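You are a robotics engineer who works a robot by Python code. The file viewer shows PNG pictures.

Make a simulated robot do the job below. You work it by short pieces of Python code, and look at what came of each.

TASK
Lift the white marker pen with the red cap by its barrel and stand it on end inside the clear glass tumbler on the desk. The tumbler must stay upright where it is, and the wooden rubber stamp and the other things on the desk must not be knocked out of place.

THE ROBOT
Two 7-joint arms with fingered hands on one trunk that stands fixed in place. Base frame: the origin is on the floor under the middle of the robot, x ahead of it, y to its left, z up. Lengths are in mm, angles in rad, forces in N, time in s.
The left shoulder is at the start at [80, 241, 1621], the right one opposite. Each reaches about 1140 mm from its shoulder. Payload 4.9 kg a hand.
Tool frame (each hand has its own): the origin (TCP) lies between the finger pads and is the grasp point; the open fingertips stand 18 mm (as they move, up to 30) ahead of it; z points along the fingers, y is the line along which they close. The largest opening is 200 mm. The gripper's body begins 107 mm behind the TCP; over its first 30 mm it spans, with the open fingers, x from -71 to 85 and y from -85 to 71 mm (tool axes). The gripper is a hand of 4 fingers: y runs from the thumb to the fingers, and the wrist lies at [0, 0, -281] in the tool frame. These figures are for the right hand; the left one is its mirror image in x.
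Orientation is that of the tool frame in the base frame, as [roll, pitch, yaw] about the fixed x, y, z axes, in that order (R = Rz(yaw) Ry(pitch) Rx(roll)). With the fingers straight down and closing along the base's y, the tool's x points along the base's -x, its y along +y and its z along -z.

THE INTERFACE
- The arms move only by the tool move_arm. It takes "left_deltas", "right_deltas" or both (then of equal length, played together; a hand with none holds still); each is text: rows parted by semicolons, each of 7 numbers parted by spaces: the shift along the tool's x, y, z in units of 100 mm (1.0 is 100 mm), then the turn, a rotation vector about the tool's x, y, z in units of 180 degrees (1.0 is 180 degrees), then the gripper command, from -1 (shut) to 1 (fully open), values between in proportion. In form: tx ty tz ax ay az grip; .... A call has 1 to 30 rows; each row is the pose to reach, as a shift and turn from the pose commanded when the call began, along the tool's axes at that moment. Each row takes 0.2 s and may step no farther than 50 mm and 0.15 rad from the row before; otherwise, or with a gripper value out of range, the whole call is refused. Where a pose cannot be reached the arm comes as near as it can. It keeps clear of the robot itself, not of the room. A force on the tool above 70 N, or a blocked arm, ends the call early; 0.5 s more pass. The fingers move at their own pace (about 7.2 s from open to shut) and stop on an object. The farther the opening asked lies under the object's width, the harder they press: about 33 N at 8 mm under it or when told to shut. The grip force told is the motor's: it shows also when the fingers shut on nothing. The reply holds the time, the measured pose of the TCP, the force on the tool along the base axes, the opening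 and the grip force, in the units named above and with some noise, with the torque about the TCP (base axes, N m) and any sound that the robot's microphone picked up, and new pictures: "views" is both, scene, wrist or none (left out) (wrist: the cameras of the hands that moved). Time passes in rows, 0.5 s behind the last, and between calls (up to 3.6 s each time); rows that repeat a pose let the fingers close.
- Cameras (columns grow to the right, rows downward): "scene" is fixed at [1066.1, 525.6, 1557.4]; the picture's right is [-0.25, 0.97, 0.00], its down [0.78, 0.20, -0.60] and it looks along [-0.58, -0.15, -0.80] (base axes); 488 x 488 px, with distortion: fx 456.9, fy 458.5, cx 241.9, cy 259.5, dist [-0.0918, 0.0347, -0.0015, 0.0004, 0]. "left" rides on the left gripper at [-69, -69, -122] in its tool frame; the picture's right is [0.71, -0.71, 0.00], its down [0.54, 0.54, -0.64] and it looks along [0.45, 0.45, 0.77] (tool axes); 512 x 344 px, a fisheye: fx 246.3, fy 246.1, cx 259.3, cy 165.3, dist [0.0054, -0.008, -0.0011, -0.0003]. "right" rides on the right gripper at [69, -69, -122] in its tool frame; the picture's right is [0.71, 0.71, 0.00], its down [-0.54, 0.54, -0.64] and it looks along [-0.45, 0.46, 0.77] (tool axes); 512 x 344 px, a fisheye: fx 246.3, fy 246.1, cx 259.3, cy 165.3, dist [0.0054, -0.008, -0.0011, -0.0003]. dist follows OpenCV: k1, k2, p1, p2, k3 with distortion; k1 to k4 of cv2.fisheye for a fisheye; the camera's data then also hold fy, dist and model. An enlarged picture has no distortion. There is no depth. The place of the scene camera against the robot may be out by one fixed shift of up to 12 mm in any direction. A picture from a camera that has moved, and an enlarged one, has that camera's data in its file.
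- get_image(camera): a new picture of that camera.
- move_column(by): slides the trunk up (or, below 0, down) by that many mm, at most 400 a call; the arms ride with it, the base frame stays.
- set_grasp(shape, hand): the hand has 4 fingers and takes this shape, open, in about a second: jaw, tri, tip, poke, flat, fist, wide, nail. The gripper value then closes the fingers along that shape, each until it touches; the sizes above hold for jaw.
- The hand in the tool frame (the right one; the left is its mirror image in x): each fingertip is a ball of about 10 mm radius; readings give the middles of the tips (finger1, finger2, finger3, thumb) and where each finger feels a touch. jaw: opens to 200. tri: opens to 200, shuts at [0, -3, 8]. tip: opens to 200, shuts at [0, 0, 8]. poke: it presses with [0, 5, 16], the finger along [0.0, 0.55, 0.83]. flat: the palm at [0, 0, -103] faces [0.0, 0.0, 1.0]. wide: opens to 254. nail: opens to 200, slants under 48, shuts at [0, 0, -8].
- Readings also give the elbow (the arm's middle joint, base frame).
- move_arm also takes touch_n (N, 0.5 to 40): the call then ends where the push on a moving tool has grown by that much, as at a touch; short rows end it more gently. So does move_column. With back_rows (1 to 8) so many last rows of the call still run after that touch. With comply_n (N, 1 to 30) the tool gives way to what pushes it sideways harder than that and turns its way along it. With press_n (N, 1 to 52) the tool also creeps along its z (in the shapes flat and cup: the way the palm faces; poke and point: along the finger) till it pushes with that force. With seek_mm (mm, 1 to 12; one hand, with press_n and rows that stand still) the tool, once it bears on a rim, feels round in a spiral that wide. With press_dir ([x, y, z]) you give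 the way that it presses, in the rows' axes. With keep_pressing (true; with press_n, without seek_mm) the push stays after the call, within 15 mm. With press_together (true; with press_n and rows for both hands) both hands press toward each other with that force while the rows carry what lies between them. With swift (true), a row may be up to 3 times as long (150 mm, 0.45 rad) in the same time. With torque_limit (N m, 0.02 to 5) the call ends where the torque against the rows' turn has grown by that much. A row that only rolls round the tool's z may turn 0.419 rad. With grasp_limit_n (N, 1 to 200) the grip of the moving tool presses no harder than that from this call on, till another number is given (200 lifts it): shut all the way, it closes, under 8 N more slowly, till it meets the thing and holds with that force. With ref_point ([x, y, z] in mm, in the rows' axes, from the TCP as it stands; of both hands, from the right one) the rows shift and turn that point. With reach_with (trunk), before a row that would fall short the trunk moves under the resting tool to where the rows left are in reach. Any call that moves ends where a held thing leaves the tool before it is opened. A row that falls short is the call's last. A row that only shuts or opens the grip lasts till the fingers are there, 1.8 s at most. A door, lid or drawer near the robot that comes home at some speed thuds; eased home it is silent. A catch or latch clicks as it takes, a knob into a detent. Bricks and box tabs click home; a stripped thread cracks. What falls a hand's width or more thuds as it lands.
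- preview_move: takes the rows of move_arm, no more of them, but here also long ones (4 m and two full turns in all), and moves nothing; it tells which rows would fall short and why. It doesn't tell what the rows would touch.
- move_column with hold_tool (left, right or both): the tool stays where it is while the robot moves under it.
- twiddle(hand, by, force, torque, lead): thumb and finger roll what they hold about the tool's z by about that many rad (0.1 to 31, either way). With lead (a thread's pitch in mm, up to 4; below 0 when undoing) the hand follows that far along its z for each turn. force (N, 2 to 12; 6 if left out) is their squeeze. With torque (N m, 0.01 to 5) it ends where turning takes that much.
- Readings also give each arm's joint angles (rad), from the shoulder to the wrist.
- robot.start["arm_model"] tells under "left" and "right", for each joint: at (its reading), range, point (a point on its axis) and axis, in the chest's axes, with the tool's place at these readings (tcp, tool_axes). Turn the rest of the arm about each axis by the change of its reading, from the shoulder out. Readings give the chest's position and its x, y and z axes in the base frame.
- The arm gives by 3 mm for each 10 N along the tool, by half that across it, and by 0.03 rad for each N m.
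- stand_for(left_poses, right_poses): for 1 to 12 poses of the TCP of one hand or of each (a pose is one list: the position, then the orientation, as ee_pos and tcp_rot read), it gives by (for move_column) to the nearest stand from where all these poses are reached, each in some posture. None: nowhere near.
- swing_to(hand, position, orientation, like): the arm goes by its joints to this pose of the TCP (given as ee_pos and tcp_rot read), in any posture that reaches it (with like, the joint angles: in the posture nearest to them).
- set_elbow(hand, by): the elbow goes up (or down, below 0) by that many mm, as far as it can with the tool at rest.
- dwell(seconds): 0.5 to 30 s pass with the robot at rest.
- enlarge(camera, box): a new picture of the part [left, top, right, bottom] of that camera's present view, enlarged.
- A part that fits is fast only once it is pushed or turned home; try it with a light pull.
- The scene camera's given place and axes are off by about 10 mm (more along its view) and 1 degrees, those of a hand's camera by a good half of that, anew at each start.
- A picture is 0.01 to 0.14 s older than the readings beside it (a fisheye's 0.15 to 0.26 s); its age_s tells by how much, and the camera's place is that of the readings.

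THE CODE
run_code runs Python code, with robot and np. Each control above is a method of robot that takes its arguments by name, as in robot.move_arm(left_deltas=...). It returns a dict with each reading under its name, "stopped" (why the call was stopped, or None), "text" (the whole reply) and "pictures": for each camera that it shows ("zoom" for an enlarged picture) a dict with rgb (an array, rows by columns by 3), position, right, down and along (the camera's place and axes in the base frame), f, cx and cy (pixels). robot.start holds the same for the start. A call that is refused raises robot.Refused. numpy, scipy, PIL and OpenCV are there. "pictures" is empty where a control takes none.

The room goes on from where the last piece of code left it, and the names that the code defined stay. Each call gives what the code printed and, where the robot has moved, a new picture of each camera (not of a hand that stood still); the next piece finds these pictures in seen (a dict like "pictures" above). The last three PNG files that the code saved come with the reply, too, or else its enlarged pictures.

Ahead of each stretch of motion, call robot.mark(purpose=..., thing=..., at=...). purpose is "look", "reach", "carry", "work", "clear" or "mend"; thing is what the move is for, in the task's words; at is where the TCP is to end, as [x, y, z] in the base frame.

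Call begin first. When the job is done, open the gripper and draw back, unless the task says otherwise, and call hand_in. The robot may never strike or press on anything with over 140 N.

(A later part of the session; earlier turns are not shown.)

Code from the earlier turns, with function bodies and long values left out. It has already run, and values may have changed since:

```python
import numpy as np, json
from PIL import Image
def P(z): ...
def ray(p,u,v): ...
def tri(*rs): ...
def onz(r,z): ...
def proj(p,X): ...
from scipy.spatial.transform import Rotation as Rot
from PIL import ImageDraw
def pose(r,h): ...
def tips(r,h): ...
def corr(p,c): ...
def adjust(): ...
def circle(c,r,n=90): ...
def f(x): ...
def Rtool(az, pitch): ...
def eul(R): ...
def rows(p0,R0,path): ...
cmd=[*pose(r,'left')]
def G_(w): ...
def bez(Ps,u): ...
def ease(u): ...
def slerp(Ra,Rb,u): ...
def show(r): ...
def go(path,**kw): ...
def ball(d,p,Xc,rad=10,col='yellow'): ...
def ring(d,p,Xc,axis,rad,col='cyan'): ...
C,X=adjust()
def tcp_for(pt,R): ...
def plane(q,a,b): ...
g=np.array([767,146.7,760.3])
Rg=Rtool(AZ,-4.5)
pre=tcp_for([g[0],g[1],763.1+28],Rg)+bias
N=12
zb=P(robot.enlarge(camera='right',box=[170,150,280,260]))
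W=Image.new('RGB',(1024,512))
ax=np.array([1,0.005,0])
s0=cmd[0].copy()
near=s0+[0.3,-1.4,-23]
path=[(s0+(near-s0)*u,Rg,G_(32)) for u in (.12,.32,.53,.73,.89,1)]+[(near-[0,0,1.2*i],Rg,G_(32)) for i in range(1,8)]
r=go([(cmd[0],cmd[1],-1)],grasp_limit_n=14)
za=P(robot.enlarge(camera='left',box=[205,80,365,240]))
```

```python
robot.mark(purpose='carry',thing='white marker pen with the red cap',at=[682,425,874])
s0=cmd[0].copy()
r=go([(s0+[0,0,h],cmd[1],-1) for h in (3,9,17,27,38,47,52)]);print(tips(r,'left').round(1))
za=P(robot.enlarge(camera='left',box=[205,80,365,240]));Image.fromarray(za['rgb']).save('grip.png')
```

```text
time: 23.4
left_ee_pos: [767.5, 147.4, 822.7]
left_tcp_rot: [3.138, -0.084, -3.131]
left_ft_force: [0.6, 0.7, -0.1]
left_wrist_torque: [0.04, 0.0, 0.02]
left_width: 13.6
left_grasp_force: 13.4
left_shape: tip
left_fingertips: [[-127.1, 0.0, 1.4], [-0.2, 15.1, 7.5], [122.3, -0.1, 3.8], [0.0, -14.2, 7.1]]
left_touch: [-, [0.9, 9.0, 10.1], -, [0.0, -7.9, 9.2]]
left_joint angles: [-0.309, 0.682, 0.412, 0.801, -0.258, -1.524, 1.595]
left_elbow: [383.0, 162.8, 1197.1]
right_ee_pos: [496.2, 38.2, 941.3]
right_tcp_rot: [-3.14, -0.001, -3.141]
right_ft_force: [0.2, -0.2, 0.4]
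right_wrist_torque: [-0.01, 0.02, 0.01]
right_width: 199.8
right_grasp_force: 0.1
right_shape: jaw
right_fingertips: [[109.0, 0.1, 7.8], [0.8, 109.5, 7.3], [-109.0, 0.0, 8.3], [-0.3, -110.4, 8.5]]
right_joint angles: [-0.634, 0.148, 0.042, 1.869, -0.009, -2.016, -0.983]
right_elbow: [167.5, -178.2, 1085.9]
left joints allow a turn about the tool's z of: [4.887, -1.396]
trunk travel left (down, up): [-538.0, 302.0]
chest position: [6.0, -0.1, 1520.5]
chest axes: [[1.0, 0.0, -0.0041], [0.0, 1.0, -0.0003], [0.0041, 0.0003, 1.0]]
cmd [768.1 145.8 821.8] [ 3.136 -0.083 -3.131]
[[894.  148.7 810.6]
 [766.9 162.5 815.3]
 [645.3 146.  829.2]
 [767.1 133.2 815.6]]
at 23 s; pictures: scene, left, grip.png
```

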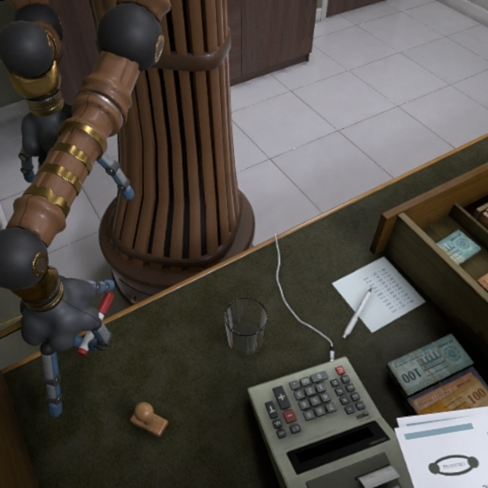

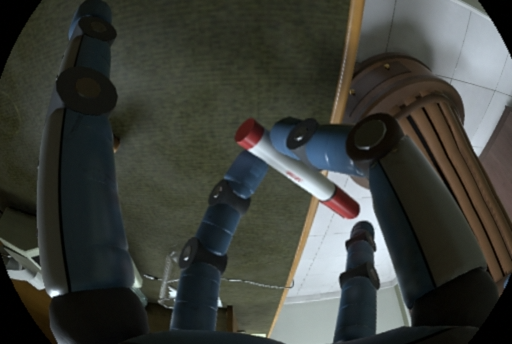

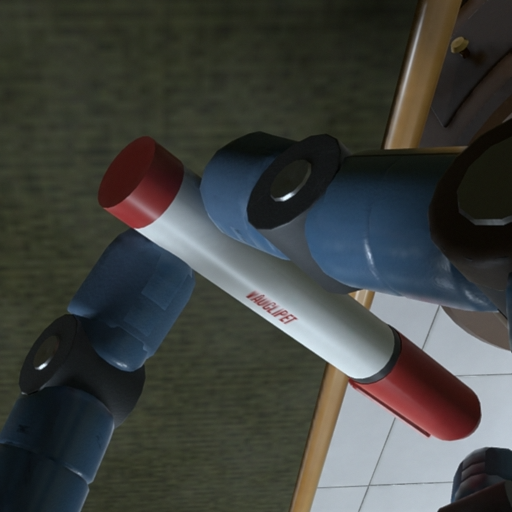

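```python
s0=cmd[0].copy();N=7
r=go([(s0+np.array([-16,48,24])*ease(i/N),cmd[1],-1) for i in range(1,N+1)],grasp_limit_n=4);print(tips(r,'left').round(1))
za=P(robot.enlarge(camera='left',box=[205,80,365,240]));Image.fromarray(za['rgb']).save('grip.png')
```

```text
time: 25.3
left_ee_pos: [749.5, 194.2, 847.0]
left_tcp_rot: [3.14, -0.082, -3.131]
left_ft_force: [0.4, 0.1, -0.5]
left_wrist_torque: [-0.02, -0.01, 0.02]
left_width: 11.7
left_grasp_force: 4.0
left_shape: tip
left_fingertips: [[-128.5, 0.2, -0.8], [-0.7, 12.8, 7.2], [133.8, -0.3, -2.9], [0.1, -12.2, 6.4]]
left_joint angles: [-0.288, 0.6, 0.422, 1.007, -0.241, -1.644, 1.515]
left_elbow: [357.3, 177.8, 1172.7]
right_ee_pos: [496.2, 38.4, 941.3]
right_tcp_rot: [-3.14, -0.001, -3.139]
right_ft_force: [0.4, -0.3, -0.8]
right_wrist_torque: [-0.06, 0.02, 0.02]
right_width: 199.8
right_grasp_force: 0.0
right_shape: jaw
right_fingertips: [[109.0, 0.1, 7.8], [0.8, 109.5, 7.3], [-109.0, 0.0, 8.3], [-0.3, -110.4, 8.5]]
right_joint angles: [-0.634, 0.148, 0.042, 1.868, -0.009, -2.016, -0.983]
right_elbow: [167.5, -178.2, 1085.9]
left joints allow a turn about the tool's z of: [4.887, -1.571]
trunk travel left (down, up): [-538.0, 302.0]
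chest position: [5.9, 0.2, 1520.5]
chest axes: [[1.0, 0.0, -0.004], [0.0, 1.0, -0.0005], [0.004, 0.0005, 1.0]]
cmd [752.1 193.8 845.8] [ 3.136 -0.083 -3.131]
[[877.6 195.8 837.3]
 [749.5 207.  839.8]
 [616.4 192.5 860.8]
 [749.  182.  840.6]]
at 25 s; pictures: scene, left, grip.png
```

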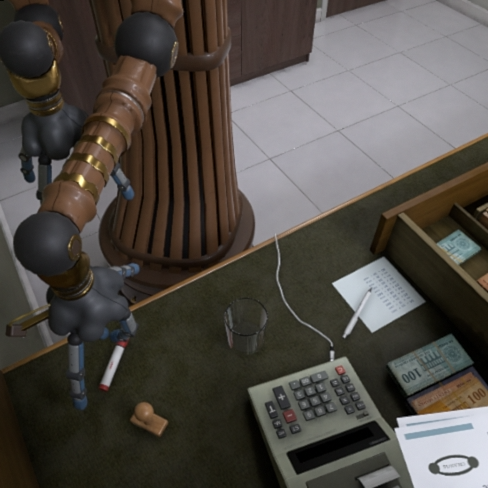

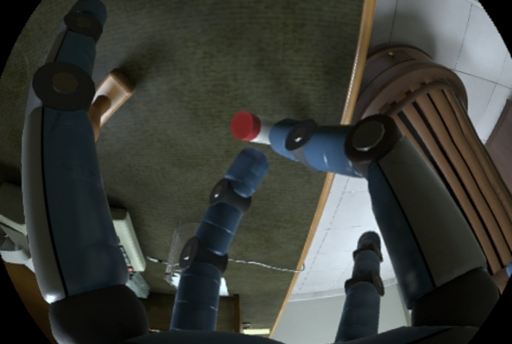

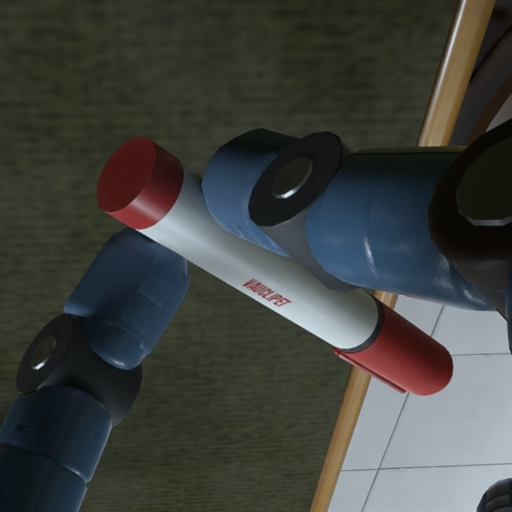

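```python
q=robot.get_image(camera='left');print(q['text']);i1=q['pictures']['left']
zc=P(robot.enlarge(camera='right',box=[180,160,300,280]));zd_=P(robot.enlarge(camera='scene',box=[50,300,210,460]));ze=P(robot.enlarge(camera='left',box=[130,0,350,220]))
W=Image.new('RGB',(1000,512));W.paste(Image.fromarray(zc['rgb']),(0,0));W.paste(Image.fromarray(zd_['rgb']),(512,0));W.resize((2000,1024),Image.BICUBIC).save('b.png')
Image.fromarray(ze['rgb']).resize((1024,1024),Image.BICUBIC).save('c.png')
```

```text
taken
at 26 s; pictures: b.png, c.png
```

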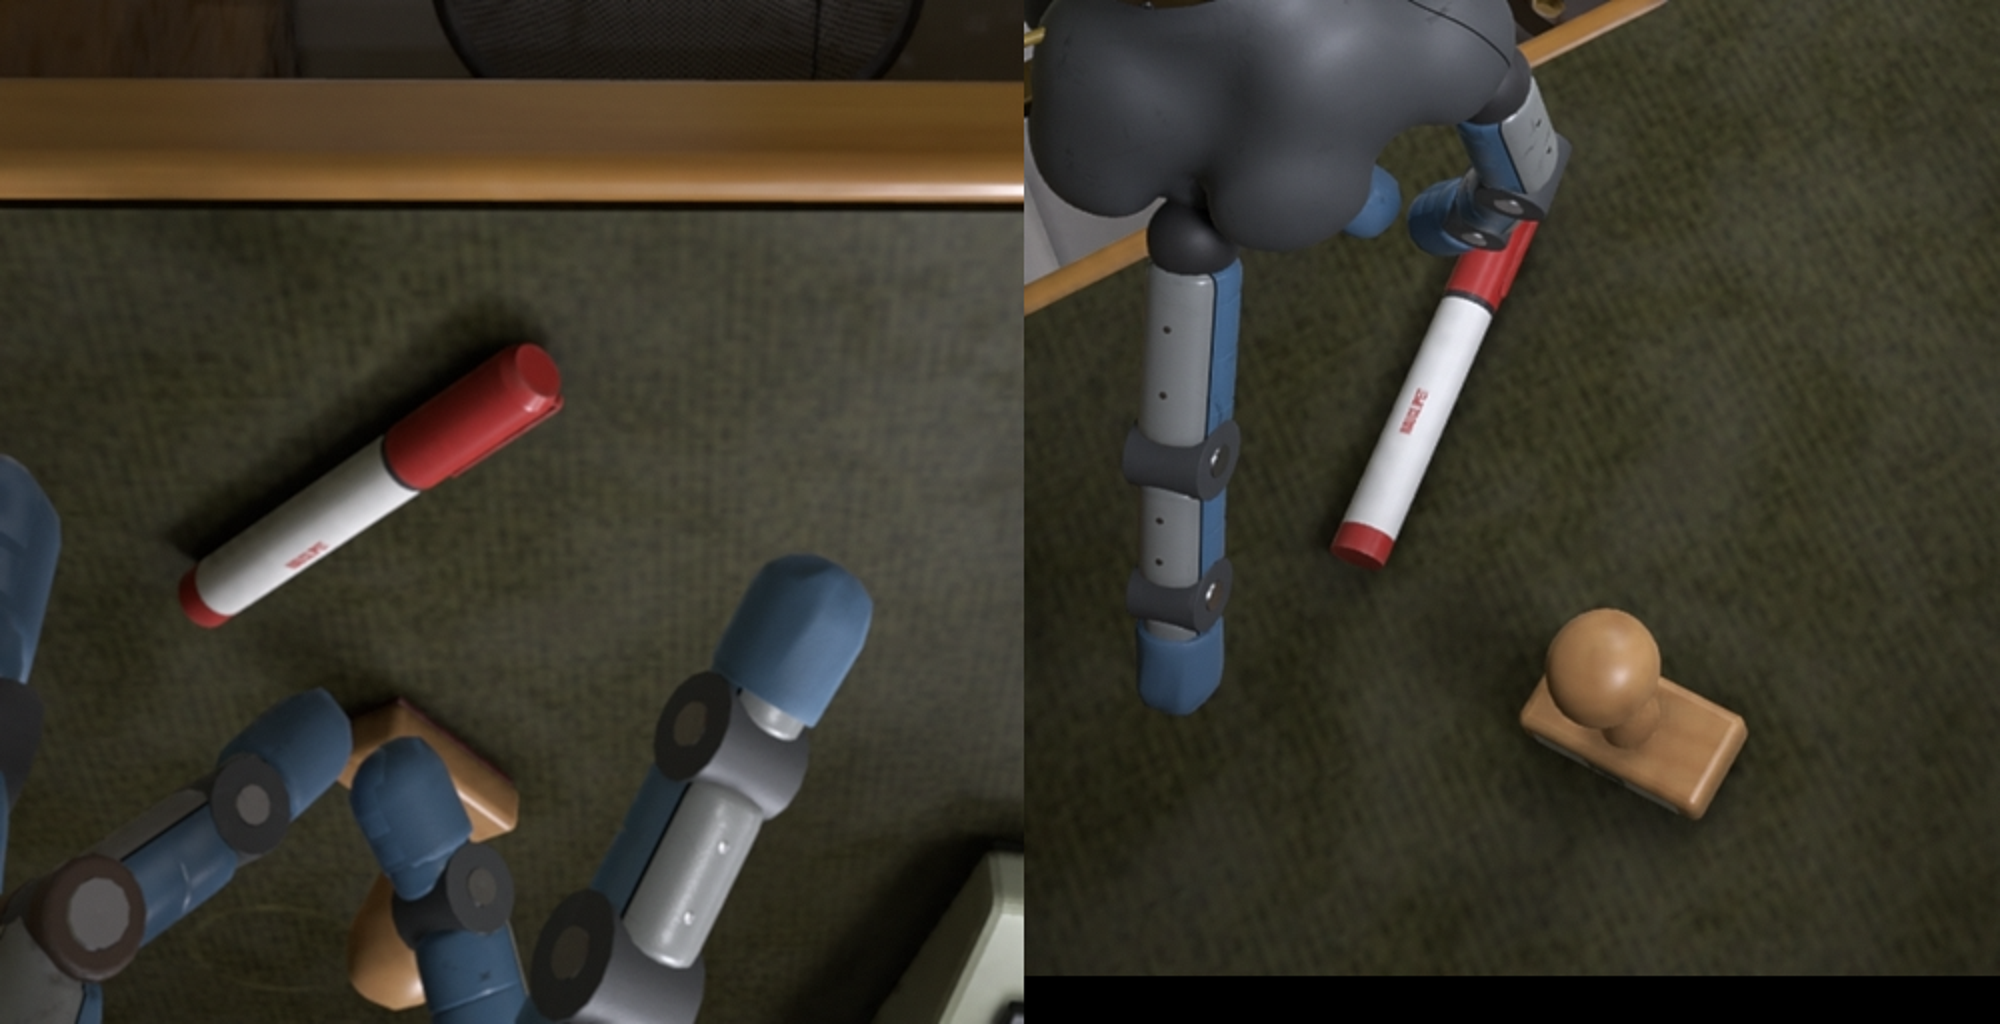

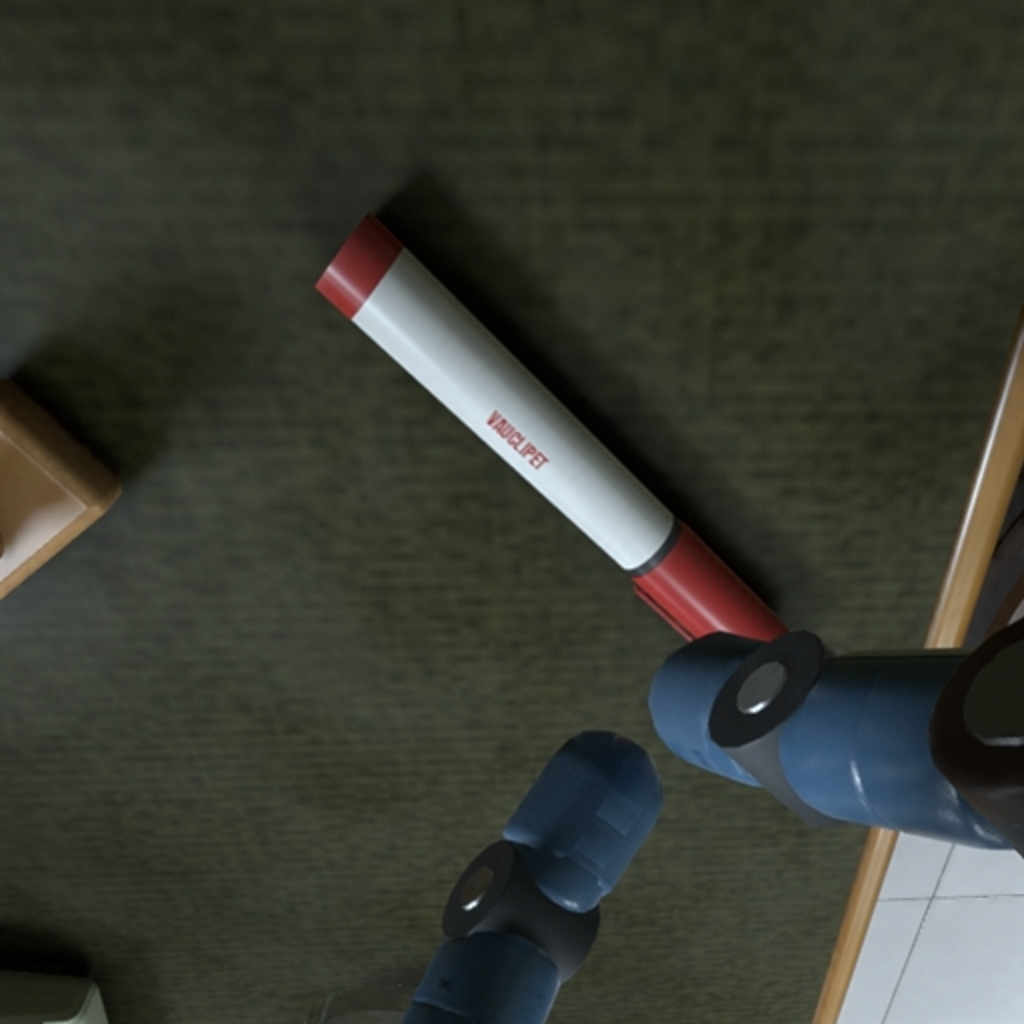

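```python
qc=corr(zc,C['right']);qd=corr(zd_,C['scene']);qe=corr(ze,C['left'])
print('butt',tri(ray(qc,101,300),ray(qd,167,277),ray(qe,171.5,125)),onz(ray(qd,167,277),760),onz(ray(qe,171.5,125),760))
print('band',tri(ray(qc,202,232),ray(qe,326,274),ray(qd,222.5,152)),onz(ray(qe,326,274),760.5))
print('cap',onz(ray(qc,268,187),761))
n1=plane(qe,(176,159),(313,285));n2=plane(qe,(202.5,124),(336,257))
nb=n1+n2;nb/=np.linalg.norm(nb);o=qe['position']
for x in (820,800,780,745): 
    y=o[1]-(nb[0]*(x-o[0])+nb[2]*(760.2-o[2]))/nb[1];print(x,round(y,1),'radius',abs((np.array([x,y,760.2])-o)@n1).round(1))
Rq=Rot.from_euler('z',-45,degrees=True).as_matrix()
def RA(az,pitch): return Rtool(az,pitch)@Rq
print((RA(0,0)@[-69,-69,-122]).round(0))
for dz in (0,30,45):
    path=[(np.array(p)+[0,0,dz],R,0) for p,R in (([800,191,800],RA(-2,0)),([800,191,766],RA(-2,0)),([790,200,850],RA(-2,5)),([740,320,980],RA(0,45)),([695,424,975],RA(0,65)),([675,424,880],RA(0,65)))]
    print(dz,robot.preview_move(left_deltas=rows(cmd[0],cmd[1],path))['text'])
```

```text
butt (array([830.6, 193.8, 760.5]), [0.6, 0.7, 0.9]) [829.91403699 193.00621187 760.        ] [831.5453611  194.26028402 760.        ]
band (array([744.3, 194.2, 761.5]), [0.4, 0.9, 0.8]) [744.61278579 194.99665581 760.5       ]
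cap [695.51485189 194.34063194 761.        ]
820 194.2 radius 8.2
800 194.3 radius 8.3
780 194.4 radius 8.3
745 194.6 radius 8.4
[ 98.   0. 122.]
0 every row is in reach
left fingertips at the last pose, as now bent (base frame): [[707.0, 528.0, 978.0], [678.0, 434.0, 869.0], [621.0, 323.0, 793.0], [685.0, 418.0, 884.0]]
30 every row is in reach
left fingertips at the last pose, as now bent (base frame): [[706.0, 528.0, 1008.0], [678.0, 434.0, 899.0], [621.0, 323.0, 823.0], [685.0, 418.0, 914.0]]
45 every row is in reach
left fingertips at the last pose, as now bent (base frame): [[706.0, 528.0, 1023.0], [678.0, 434.0, 914.0], [621.0, 323.0, 838.0], [685.0, 418.0, 929.0]]
at 26 s; pictures: scene, left
```

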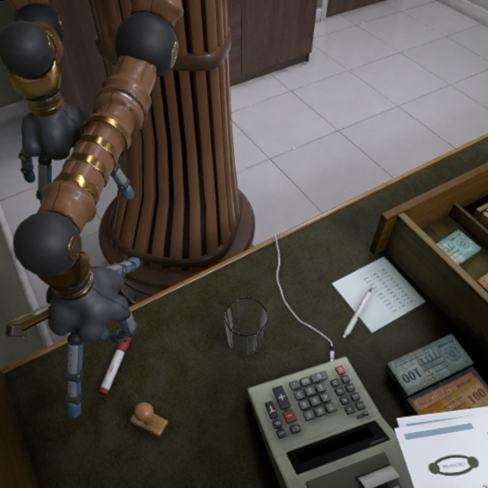

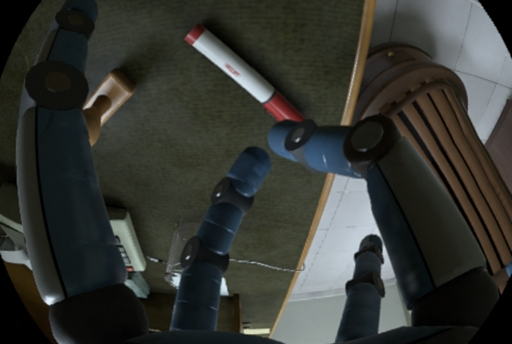

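```python
AZ=-0.3;g=np.array([802,194.2,760.2]);Rg=RA(AZ,0)
robot.mark(purpose='mend',thing='white marker pen with the red cap',at=[802,194.2,770])
r=robot.set_grasp(shape='jaw',hand='left');print(r['left_fingertips'],r['stopped'])
r=robot.move_column(by=-35);print(r['left_ee_pos'],r['stopped'],r['left_width']);cmd[0]=cmd[0]+[0,0,-35]
if not r['stopped']:
    s0=cmd[0].copy();pre=np.array([g[0]+1,g[1]-0.5,797]);N=26
    path=[(s0+(pre-s0)*ease(i/N),slerp(cmd[1],Rg,ease(i/N)),G_(200-(200-50)*min(1,i/(N-3)))) for i in range(1,N+1)]
    r=go(path,grasp_limit_n=16);print(tips(r,'left').round(1))
```

```text
[[-109.4, 0.7, 8.1], [0.3, 107.8, 8.5], [114.3, 0.1, 7.3], [-0.1, -106.5, 9.2]] None
[750.3, 196.5, 811.5] None 199.9
time: 33.3
left_ee_pos: [801.2, 195.1, 798.6]
left_tcp_rot: [-3.137, -0.005, -2.361]
left_ft_force: [-0.4, -0.2, -1.2]
left_wrist_torque: [0.0, -0.03, -0.02]
left_width: 49.5
left_grasp_force: 0.0
left_shape: jaw
left_fingertips: [[-35.2, 0.2, 7.5], [0.0, 34.9, 8.0], [33.9, -0.9, 7.7], [0.0, -34.3, 8.8]]
left_joint angles: [-0.291, 0.716, 0.555, 0.805, -0.351, -1.447, 2.25]
left_elbow: [393.5, 171.2, 1171.6]
right_ee_pos: [496.3, 37.2, 906.2]
right_tcp_rot: [-3.14, -0.001, -3.141]
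right_ft_force: [-0.5, 0.0, -0.1]
right_wrist_torque: [0.0, -0.01, 0.01]
right_width: 199.8
right_grasp_force: 0.0
right_shape: jaw
right_fingertips: [[109.0, 0.1, 7.8], [0.8, 109.5, 7.3], [-109.0, 0.0, 8.3], [-0.3, -110.4, 8.5]]
right_joint angles: [-0.63, 0.148, 0.038, 1.869, -0.009, -2.016, -0.983]
right_elbow: [167.4, -177.0, 1051.2]
left joints allow a turn about the tool's z of: [5.585, -0.873]
trunk travel left (down, up): [-503.0, 337.0]
chest position: [5.3, 1.0, 1485.5]
chest axes: [[1.0, 0.0, -0.0042], [0.0, 1.0, -0.0005], [0.0042, 0.0005, 1.0]]
cmd [803.  193.7 797. ] [-3.142  0.    -2.361]
[[826.1 220.  790.9]
 [776.6 219.8 790.4]
 [777.7 170.6 791.1]
 [825.3 170.7 790. ]]
at 33 s; pictures: scene, right, left
```

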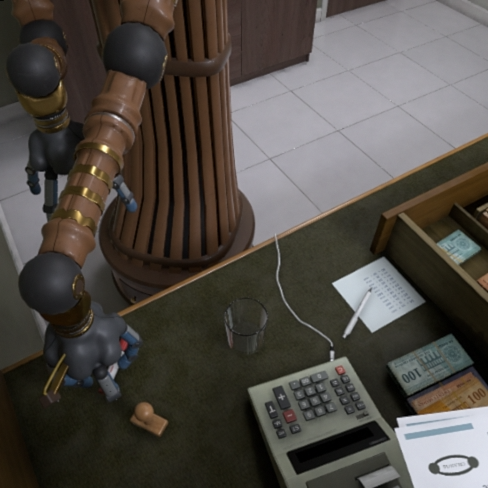

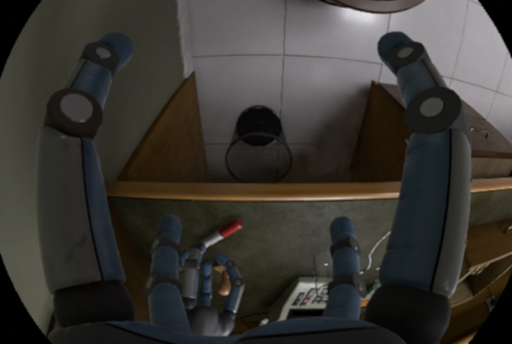

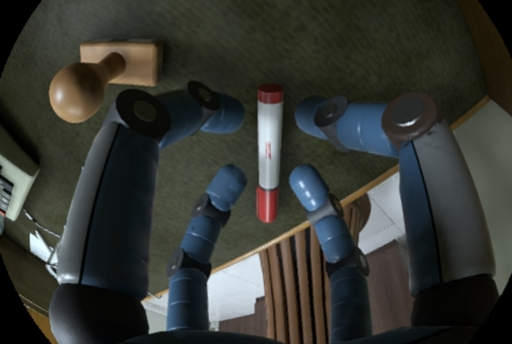

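```python
robot.mark(purpose='reach',thing='white marker pen with the red cap',at=[802,194.2,770])
s0=cmd[0].copy();near=s0+[-0.5,-0.3,-24]
path=[(s0+(near-s0)*u,Rg,G_(46)) for u in (.12,.32,.53,.73,.89,1)]+[(near-[0,0,1.2*i],Rg,G_(46)) for i in range(1,9)]
r=go(path,touch_n=3);print(tips(r,'left').round(1))
za=P(robot.enlarge(camera='left',box=[185,80,355,250]));Image.fromarray(za['rgb']).save('grip.png')
```

```text
time: 36.3
left_ee_pos: [801.5, 194.3, 768.0]
left_tcp_rot: [-3.137, -0.003, -2.361]
left_ft_force: [0.0, 0.5, 2.1]
left_wrist_torque: [0.08, -0.02, 0.0]
left_width: 46.8
left_grasp_force: 0.0
left_shape: jaw
left_fingertips: [[-32.6, -0.3, 8.2], [-0.4, 32.1, 8.3], [31.7, 0.0, 8.1], [-0.1, -33.2, 7.9]]
left_touch: [[-30.4, 1.9, 18.9], -, -, -]
left_joint angles: [-0.258, 0.742, 0.546, 0.677, -0.363, -1.353, 2.269]
left_elbow: [402.5, 178.4, 1182.3]
right_ee_pos: [496.2, 37.2, 906.2]
right_tcp_rot: [-3.14, -0.001, -3.141]
right_ft_force: [0.2, 0.1, 0.6]
right_wrist_torque: [-0.01, -0.01, 0.01]
right_width: 199.8
right_grasp_force: 0.1
right_shape: jaw
right_fingertips: [[109.0, 0.1, 7.8], [0.8, 109.5, 7.3], [-109.0, 0.0, 8.3], [-0.3, -110.4, 8.5]]
right_joint angles: [-0.63, 0.148, 0.038, 1.869, -0.009, -2.016, -0.983]
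right_elbow: [167.4, -177.0, 1051.2]
left joints allow a turn about the tool's z of: [5.585, -0.698]
trunk travel left (down, up): [-503.0, 337.0]
chest position: [5.1, 1.0, 1485.5]
chest axes: [[1.0, 0.0, -0.0041], [0.0, 1.0, -0.0005], [0.0041, 0.0005, 1.0]]
stopped in row 12 (left hand): the force on the tool changed by as much as was asked; the commanded pose now lies on the row's line, as far along as the tool got
cmd [801.5 194.3 768. ] [-3.137e+00 -3.000e-03 -2.361e+00]
[[824.9 217.  759.7]
 [779.2 217.3 759.6]
 [779.  171.9 760. ]
 [824.9 170.7 760.3]]
at 36 s; pictures: scene, left, grip.png
```

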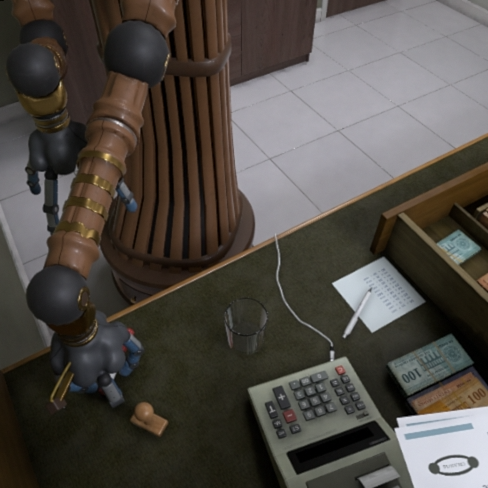

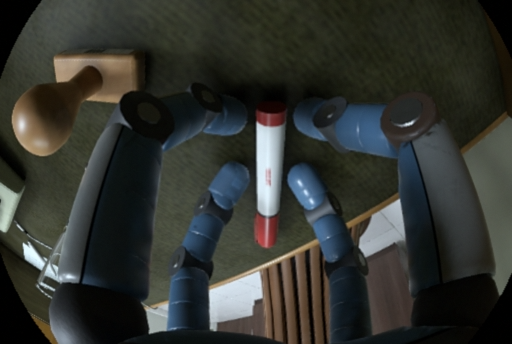

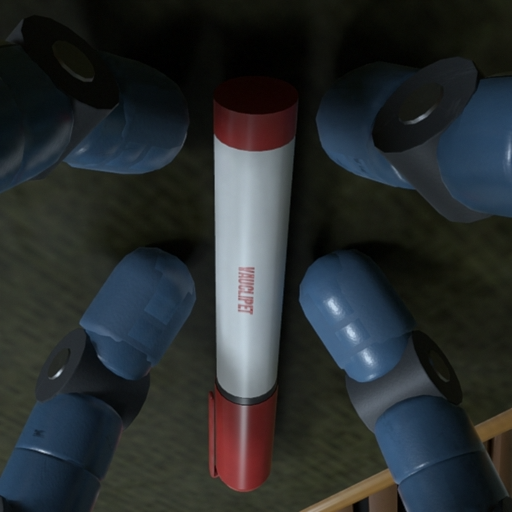

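```python
r=go([(cmd[0],cmd[1],-1)],grasp_limit_n=16);print(tips(r,'left').round(1))
za=P(robot.enlarge(camera='left',box=[185,80,355,250]));Image.fromarray(za['rgb']).save('grip.png');zgrip=za;rgrip=r
zb=P(robot.enlarge(camera='right',box=[175,205,255,285]));Image.fromarray(zb['rgb']).save('grip2.png')
```

```text
time: 38.0
left_ee_pos: [801.4, 194.0, 768.4]
left_tcp_rot: [-3.137, -0.005, -2.361]
left_ft_force: [0.8, 0.8, 3.2]
left_mean force: [0.03, 0.45, 2.14]
left_wrist_torque: [-0.01, 0.07, 0.0]
left_width: 28.1
left_grasp_force: 16.0
left_shape: jaw
left_fingertips: [[-17.3, 4.1, 5.6], [-3.1, 16.2, 4.7], [16.3, -4.0, 5.4], [-0.8, -19.3, 5.0]]
left_touch: [[-12.5, -0.8, 7.8], [0.9, 10.9, 6.4], [12.0, 0.6, 7.3], [-5.2, -13.7, 7.9]]
left_joint angles: [-0.257, 0.742, 0.546, 0.675, -0.363, -1.353, 2.269]
left_elbow: [402.9, 175.9, 1177.8]
right_ee_pos: [496.1, 37.1, 906.4]
right_tcp_rot: [-3.14, -0.001, -3.141]
right_ft_force: [0.5, 0.4, 0.4]
right_mean force: [-0.07, 0.04, -0.01]
right_wrist_torque: [0.02, 0.0, 0.0]
right_width: 199.8
right_grasp_force: 0.2
right_shape: jaw
right_fingertips: [[109.0, 0.1, 7.8], [0.8, 109.5, 7.3], [-109.0, 0.0, 8.3], [-0.3, -110.4, 8.5]]
right_joint angles: [-0.63, 0.148, 0.038, 1.869, -0.009, -2.016, -0.983]
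right_elbow: [167.4, -177.0, 1051.2]
left joints allow a turn about the tool's z of: [5.585, -0.698]
trunk travel left (down, up): [-503.0, 337.0]
chest position: [4.9, 0.9, 1485.5]
chest axes: [[1.0, 0.0, -0.004], [0.0, 1.0, -0.0004], [0.004, 0.0004, 1.0]]
cmd [801.5 194.3 768. ] [-3.137e+00 -3.000e-03 -2.361e+00]
[[810.8 209.  762.7]
 [792.2 207.7 763.6]
 [792.6 179.7 763.1]
 [815.5 180.8 763.5]]
at 38 s; pictures: scene, left, grip.png, grip2.png
```

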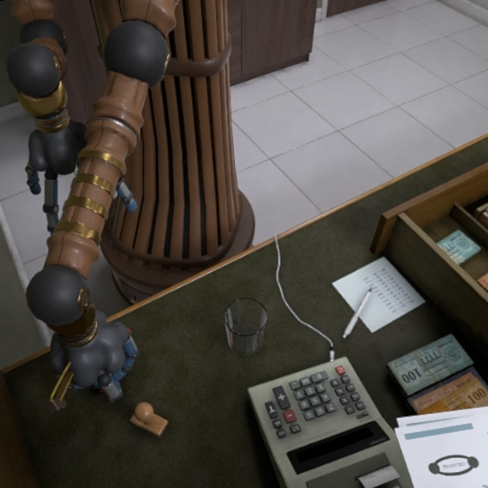

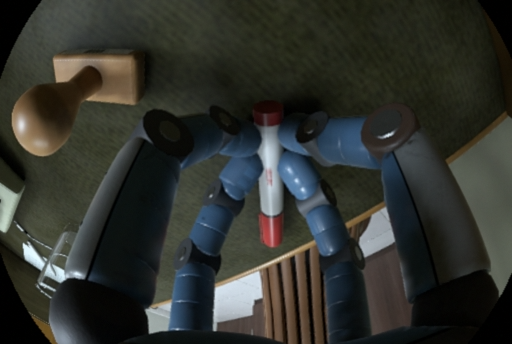

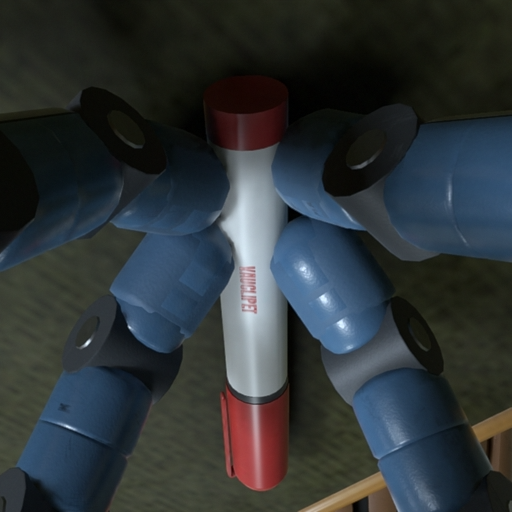

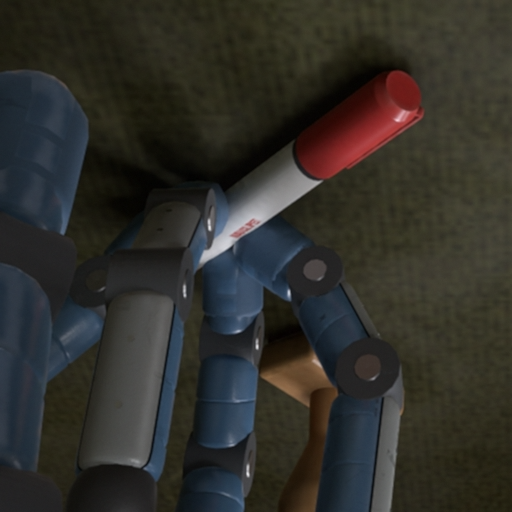

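```python
robot.mark(purpose='carry',thing='white marker pen with the red cap',at=[668,425,875])
s0=cmd[0].copy()
r=go([(s0+[0,0,h],cmd[1],-1) for h in (3,9,17,24,28)]);print(tips(r,'left').round(1))
za=P(robot.enlarge(camera='left',box=[185,80,355,250]))
zb=P(robot.enlarge(camera='right',box=[175,205,255,285]))
W=Image.new('RGB',(1536,512))
for i,p in enumerate((zgrip,za,zb)): W.paste(Image.fromarray(p['rgb']),(512*i,0))
W.save('cmp.png')
```

```text
time: 39.5
left_ee_pos: [799.5, 193.9, 797.9]
left_tcp_rot: [-3.137, -0.003, -2.361]
left_ft_force: [-0.1, 0.4, 0.7]
left_wrist_torque: [0.05, -0.01, 0.0]
left_width: 28.3
left_grasp_force: 16.1
left_shape: jaw
left_fingertips: [[-16.3, 1.9, 4.6], [-3.1, 16.2, 4.7], [16.5, -2.7, 4.6], [-0.8, -19.3, 5.0]]
left_touch: [[-12.9, -2.1, 7.8], [1.1, 10.9, 7.6], [13.0, 2.0, 7.8], [-3.3, -14.6, 8.5]]
left_joint angles: [-0.293, 0.712, 0.553, 0.81, -0.347, -1.449, 2.251]
left_elbow: [391.3, 170.9, 1170.7]
right_ee_pos: [496.3, 37.2, 906.2]
right_tcp_rot: [-3.14, -0.001, -3.141]
right_ft_force: [0.2, 0.4, -0.4]
right_wrist_torque: [0.02, 0.03, -0.01]
right_width: 199.8
right_grasp_force: 0.1
right_shape: jaw
right_fingertips: [[109.0, 0.1, 7.8], [0.8, 109.5, 7.3], [-109.0, 0.0, 8.3], [-0.3, -110.4, 8.5]]
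right_joint angles: [-0.63, 0.148, 0.038, 1.869, -0.009, -2.016, -0.983]
right_elbow: [167.4, -177.0, 1051.2]
left joints allow a turn about the tool's z of: [5.585, -0.873]
trunk travel left (down, up): [-503.0, 337.0]
chest position: [5.2, 1.0, 1485.5]
chest axes: [[1.0, 0.0, -0.0042], [0.0, 1.0, -0.0005], [0.0042, 0.0005, 1.0]]
cmd [801.5 194.3 796. ] [-3.137e+00 -3.000e-03 -2.361e+00]
[[809.7 206.7 793.2]
 [790.3 207.6 793.1]
 [789.7 180.3 793.4]
 [813.7 180.7 793. ]]
at 40 s; pictures: scene, left, cmp.png
```

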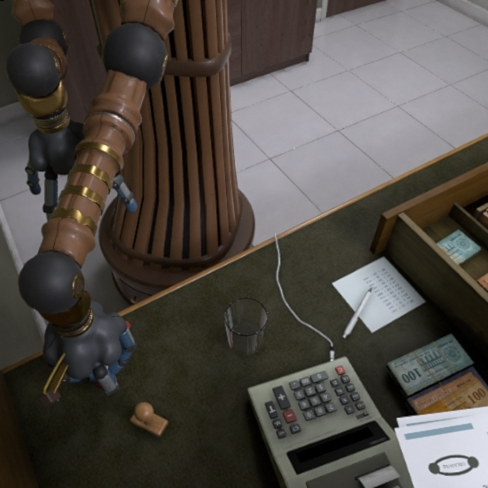

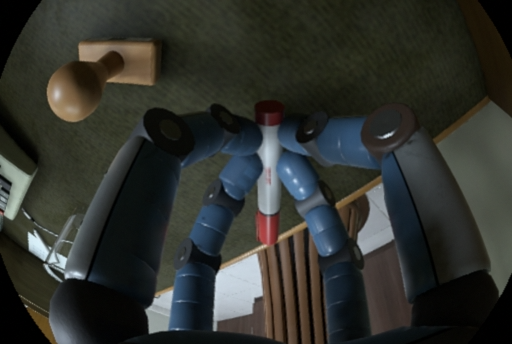

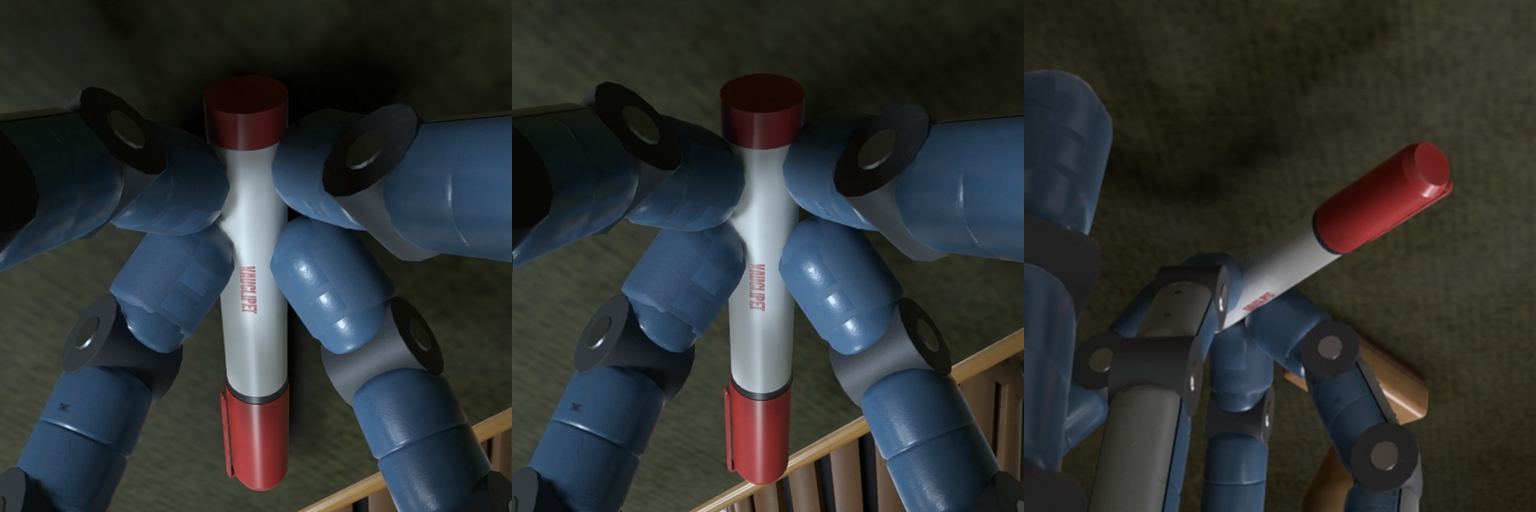

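```python
p,R=pose(r,'left');qa=corr(za,C['left']);qb=corr(zb,C['right'])
def onplane(q,uv,n,c):
    o,d=ray(q,*uv);o=R.T@(o-p);d=R.T@d;n=np.array(n,float);return o+d*(c-o@n)/(d@n)
print('f2 distal',onplane(qb,(306,347),[1,0,0],9.5).round(1),onplane(qa,(87,333),[1,0,0],-14.5).round(1))
print('f2 mid',onplane(qb,(363,455),[1,0,0],11.5).round(1))
print('thumb distal',onplane(qa,(365,150),[1,0,0],-12.5).round(1))
full=corr(seen['left'],C['left']);print('thumb mid',onplane(full,(392,126),[1,0,0],-13).round(1))
m=np.array([1,1,0])/2**.5;lat=np.array([-1,1,0])/2**.5
def T_(x): x=R.T@(np.array(x)-p);return np.array([x@m,x@lat,x[2]]).round(1)
b=tri(ray(qa,248.5,379),ray(qb,309,231));print('band',b,T_(b[0]))
b=tri(ray(qa,249,463),ray(qb,408,165));print('cap',b,T_(b[0]))
x=onplane(qa,(250,95),[0,0,1],9.5);print('butt',x@m,x@lat)
```

```text
f2 distal [  9.5  38.1 -11.5] [-14.5  35.5 -13.6]
f2 mid [ 11.5  59.9 -46.6]
thumb distal [-12.5 -36.1 -19.7]
thumb mid [-13.  -64.7 -51.1]
band (array([741.4, 192.6, 787.6]), [0.5, 0.5]) [58.1 -1.5 10.2]
cap (array([694.7, 192.2, 785. ]), [0.5, 0.5]) [104.8  -2.1  12.8]
butt -29.357858391182912 0.8641085814440272
at 40 s; pictures: none, as the robot has not moved
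```

```python
GC=np.array([655.9,424.6]);ZR=841.7;RR=39.2;ZF=760
def fingerpts(rho):
    k=(rho-16.5)/(28-16.5)
    tip=np.array([rho,4.7+3.3*k]);dj=np.array([36.5+7*k,-14+1*k]);mj=np.array([62+5*k,-49]);bs=np.array([55,-120])
    out=[]
    for e in ([1,0,0],[0,1,0],[-1,0,0],[0,-1,0]):
        e=np.array(e,float);s=np.cross([0,0,1],e);Z=np.array([0,0,1.])
        f=lambda a:a[0]*e+a[1]*Z
        for u in np.linspace(0,1,6): out.append([*f(tip+(dj-tip)*u),11+u])
        for c,rad,hw in[(dj,10.5,12),(mj,12.5,12.5)]:
            for a in np.linspace(0,2*np.pi,24):
                for w in np.linspace(-hw,hw,7): out.append([*(f(c+rad*np.array([np.cos(a),np.sin(a)]))+w*s),0])
        for A,B in((dj,mj),(mj,bs)):
            for u in np.linspace(0,1,12): out.append([*f(A+(B-A)*u),13])
    return np.array(out)
def clear_glass(Pw,rad):
    rr=np.linalg.norm(Pw[:,:2]-GC,axis=1);z=Pw[:,2]
    zc=np.minimum(z,ZR);rw=34.5+(RR-34.5)*(zc-ZF)/(ZR-ZF)
    return (np.hypot(rr-rw,z-zc)-1.7-rad).min()
mb=-29.4*m+0.9*lat+[0,0,7];mc=104.8*m-2.1*lat+[0,0,12.8]
def markerpts():
    w=(mc-mb)/np.linalg.norm(mc-mb);e1=np.cross(w,[0,0,1]);e1/=np.linalg.norm(e1);e2=np.cross(w,e1)
    return np.array([mb+(mc-mb)*u+(9.7 if u>.64 else 8.6)*(np.cos(a)*e1+np.sin(a)*e2) for u in np.linspace(0,1,50) for a in np.linspace(0,2*np.pi,24)])
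MP=markerpts();F0=fingerpts(16.5);F1=fingerpts(28)
for s_ in (10,15,20,24,28,32):
    for off in(-10,-15,-19):
        Rp=RA(0,90-s_)
        for h in np.arange(0,50,1.):
            low=(MP@Rp.T)[:,2].min();c=Rp@mc
            t=np.array([GC[0]+off-c[0],GC[1]-c[1],ZF+h-low])
            cl=[clear_glass(t+F[:,:3]@Rp.T,F[:,3]) for F in(F0,F1)]
            if min(cl)>3: print(s_,off,'drop',h,t.round(0),np.round(cl,1),'marker',clear_glass(t+MP@Rp.T,0).round(1));break
```

```text
10 -10 drop 24.0 [651. 427. 891.] [8.5 3.4] marker 14.7
10 -15 drop 24.0 [646. 427. 891.] [8.5 3.4] marker 9.7
10 -19 drop 24.0 [642. 427. 891.] [8.4 3.7] marker 5.7
15 -10 drop 22.0 [661. 427. 889.] [8.1 3.8] marker 14.8
15 -15 drop 22.0 [656. 427. 889.] [8.9 3.1] marker 9.8
15 -19 drop 22.0 [652. 427. 889.] [8.4 3.2] marker 5.8
20 -10 drop 20.0 [670. 427. 886.] [7.7 3.9] marker 15.0
20 -15 drop 20.0 [665. 427. 886.] [8.2 3.4] marker 10.0
20 -19 drop 21.0 [661. 427. 887.] [9.5 3.5] marker 6.1
24 -10 drop 18.0 [677. 427. 883.] [7.1 3.1] marker 13.3
24 -15 drop 18.0 [672. 427. 883.] [7.3 3.2] marker 10.2
24 -19 drop 19.0 [668. 427. 884.] [8.4 3.3] marker 6.3
28 -10 drop 18.0 [684. 427. 881.] [8.3 3.9] marker 8.4
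28 -15 drop 18.0 [679. 427. 881.] [8.3 3.8] marker 10.6
28 -19 drop 18.0 [675. 427. 881.] [8.3 3.7] marker 6.6
32 -10 drop 18.0 [691. 427. 878.] [9.  3.1] marker 3.6
32 -15 drop 18.0 [686. 427. 878.] [9.  3.9] marker 7.8
32 -19 drop 18.0 [682. 427. 878.] [8.8 3.8] marker 6.9
at 40 s; pictures: none, as the robot has not moved
```

```python
Rp=RA(0,66)
def tcp_place(off,h):
    low=(MP@Rp.T)[:,2].min();c=Rp@mc
    return np.array([GC[0]+off-c[0],GC[1]-c[1],ZF+h-low])
hov=tcp_place(2,82+18);fin=tcp_place(-14,15);print(hov,fin)
s0=cmd[0].copy();N=24
path=[(bez([s0,s0+[-5,10,100],hov+[25,-110,25],hov],ease(i/N)),slerp(cmd[1],Rp,ease(i/N)),-1) for i in range(1,N+1)]
ok=True
for t,Rr,_ in path:
    M=t+MP@Rr.T;F=t+F0[:,:3]@Rr.T
    a=clear_glass(M,0);b=(np.linalg.norm(F-[858.6,295.5,811.7],axis=1)-F0[:,3]-17).min();c=M[:,2].min()-751
    ok&=min(a,b,c)>12
    print(t.round(0),round(a),round(b),round(c))
pv=robot.preview_move(left_deltas=rows(cmd[0],cmd[1],path+[(fin,Rp,-1)]));print(pv['text'])
if ok and 'every row is in reach' in pv['text']:
    robot.mark(purpose='carry',thing='white marker pen with the red cap',at=[float(v) for v in fin])
    r=go(path)
    za2=P(robot.enlarge(camera='left',box=[185,80,355,250]))
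    zb2=P(robot.enlarge(camera='scene',box=[195,255,305,365]))
    zc2=P(robot.enlarge(camera='right',box=[270,234,380,344]))
    W=Image.new('RGB',(1536,512))
    for i,p_ in enumerate((za2,zb2,zc2)): W.paste(Image.fromarray(p_['rgb']),(512*i,0))
    W.save('cmp.png')
```

```text
[688.83261834 426.7        964.51024529] [672.83261834 426.7        879.51024529]
[801. 194. 797.] 188 35 23
[801. 195. 801.] 188 37 25
[801. 196. 807.] 186 41 29
[799. 198. 816.] 184 48 34
[798. 201. 827.] 181 54 41
[795. 205. 839.] 176 59 48
[791. 211. 853.] 169 66 57
[785. 219. 868.] 160 76 66
[779. 230. 883.] 149 84 75
[771. 242. 899.] 135 95 84
[762. 257. 914.] 121 108 93
[753. 273. 927.] 105 123 100
[743. 290. 939.] 89 139 107
[733. 309. 949.] 73 153 112
[724. 327. 957.] 57 166 116
[716. 345. 963.] 44 178 118
[709. 363. 966.] 33 188 118
[703. 379. 968.] 26 198 118
[698. 393. 969.] 24 205 116
[695. 405. 968.] 25 212 114
[692. 414. 967.] 28 217 112
[690. 421. 966.] 31 220 111
[689. 425. 965.] 32 222 109
[689. 427. 965.] 32 223 109
every row is in reach
left fingertips at the last pose, as now bent (base frame): [[682.0, 440.0, 890.0], [674.0, 440.0, 871.0], [674.0, 413.0, 871.0], [683.0, 413.0, 892.0]]
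time: 45.5
left_ee_pos: [690.1, 426.4, 966.5]
left_tcp_rot: [-2.133, 0.704, -1.959]
left_ft_force: [-0.4, -0.1, 0.0]
left_wrist_torque: [0.01, -0.03, -0.03]
left_width: 28.4
left_grasp_force: 15.9
left_shape: jaw
left_fingertips: [[-16.1, 3.0, 4.5], [-3.1, 16.2, 4.7], [16.5, -2.7, 4.6], [-0.8, -19.3, 5.0]]
left_touch: [[-12.3, -2.9, 8.1], [2.6, 12.7, 9.1], [12.8, 2.5, 9.2], [-3.8, -15.6, 8.5]]
left_joint angles: [-0.379, -0.185, 0.744, 1.911, 0.609, -0.696, 1.836]
left_elbow: [40.1, 285.4, 1039.2]
right_ee_pos: [496.2, 37.6, 906.2]
right_tcp_rot: [-3.14, -0.001, -3.141]
right_ft_force: [0.1, -0.9, 0.5]
right_wrist_torque: [0.0, 0.03, 0.03]
right_width: 199.8
right_grasp_force: 0.2
right_shape: jaw
right_fingertips: [[109.0, 0.1, 7.8], [0.8, 109.5, 7.3], [-109.0, 0.0, 8.3], [-0.3, -110.4, 8.5]]
right_joint angles: [-0.628, 0.15, 0.04, 1.864, -0.007, -2.014, -0.984]
right_elbow: [167.0, -174.7, 1048.9]
left joints allow a turn about the tool's z of: [6.283, -1.222]
trunk travel left (down, up): [-503.0, 337.0]
chest position: [4.3, 1.1, 1485.7]
chest axes: [[1.0, 0.0, -0.0026], [0.0, 1.0, -0.0013], [0.0026, 0.0013, 1.0]]
cmd [688.8 426.7 964.5] [-2.133  0.702 -1.957]
at 46 s; pictures: scene, left, cmp.png
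```

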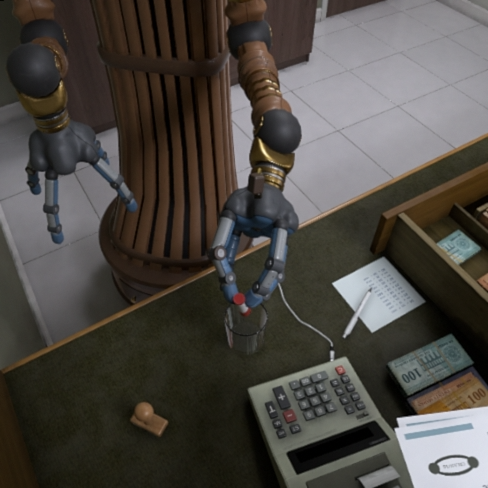

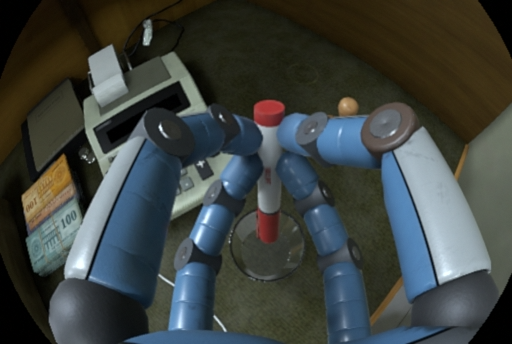

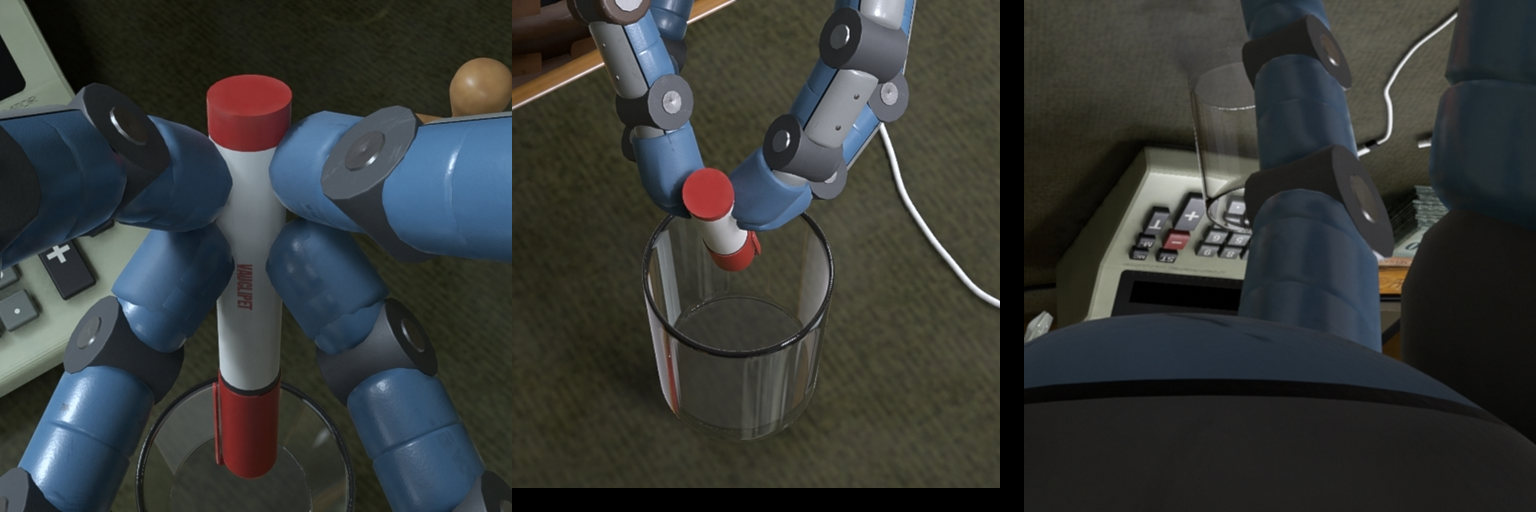

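```python
p,R=pose(r,'left')
zr=P(robot.enlarge(camera='left',box=[215,190,320,295]))
mc=104.8*m-2.1*lat+[0,0,15.5];MP=markerpts()
W=Image.new('RGB',(1000,512))
for i,(p_,c) in enumerate(((zr,'left'),(zb2,'scene'))):
    q=corr(p_,C[c]);im=Image.fromarray(np.clip(p_['rgb']*1.4,0,255).astype('uint8'));d=ImageDraw.Draw(im)
    for z,rad,col in((ZR,RR,'yellow'),(ZF,33,'cyan')):
        for x in proj(q,circle([*GC,z],rad,60)): d.point(tuple(x),fill=col)
    ring(d,q,p+R@mc,R@(mc-mb),9);ring(d,q,p+R@mb,R@(mc-mb),8.6)
    W.paste(im,(512*i,0))
W.resize((2000,1024),Image.BICUBIC).save('ov.png')
print(tcp_place(-13,15))
```

```text
[671.3660456  426.7        880.42721846]
at 46 s; pictures: ov.png
```

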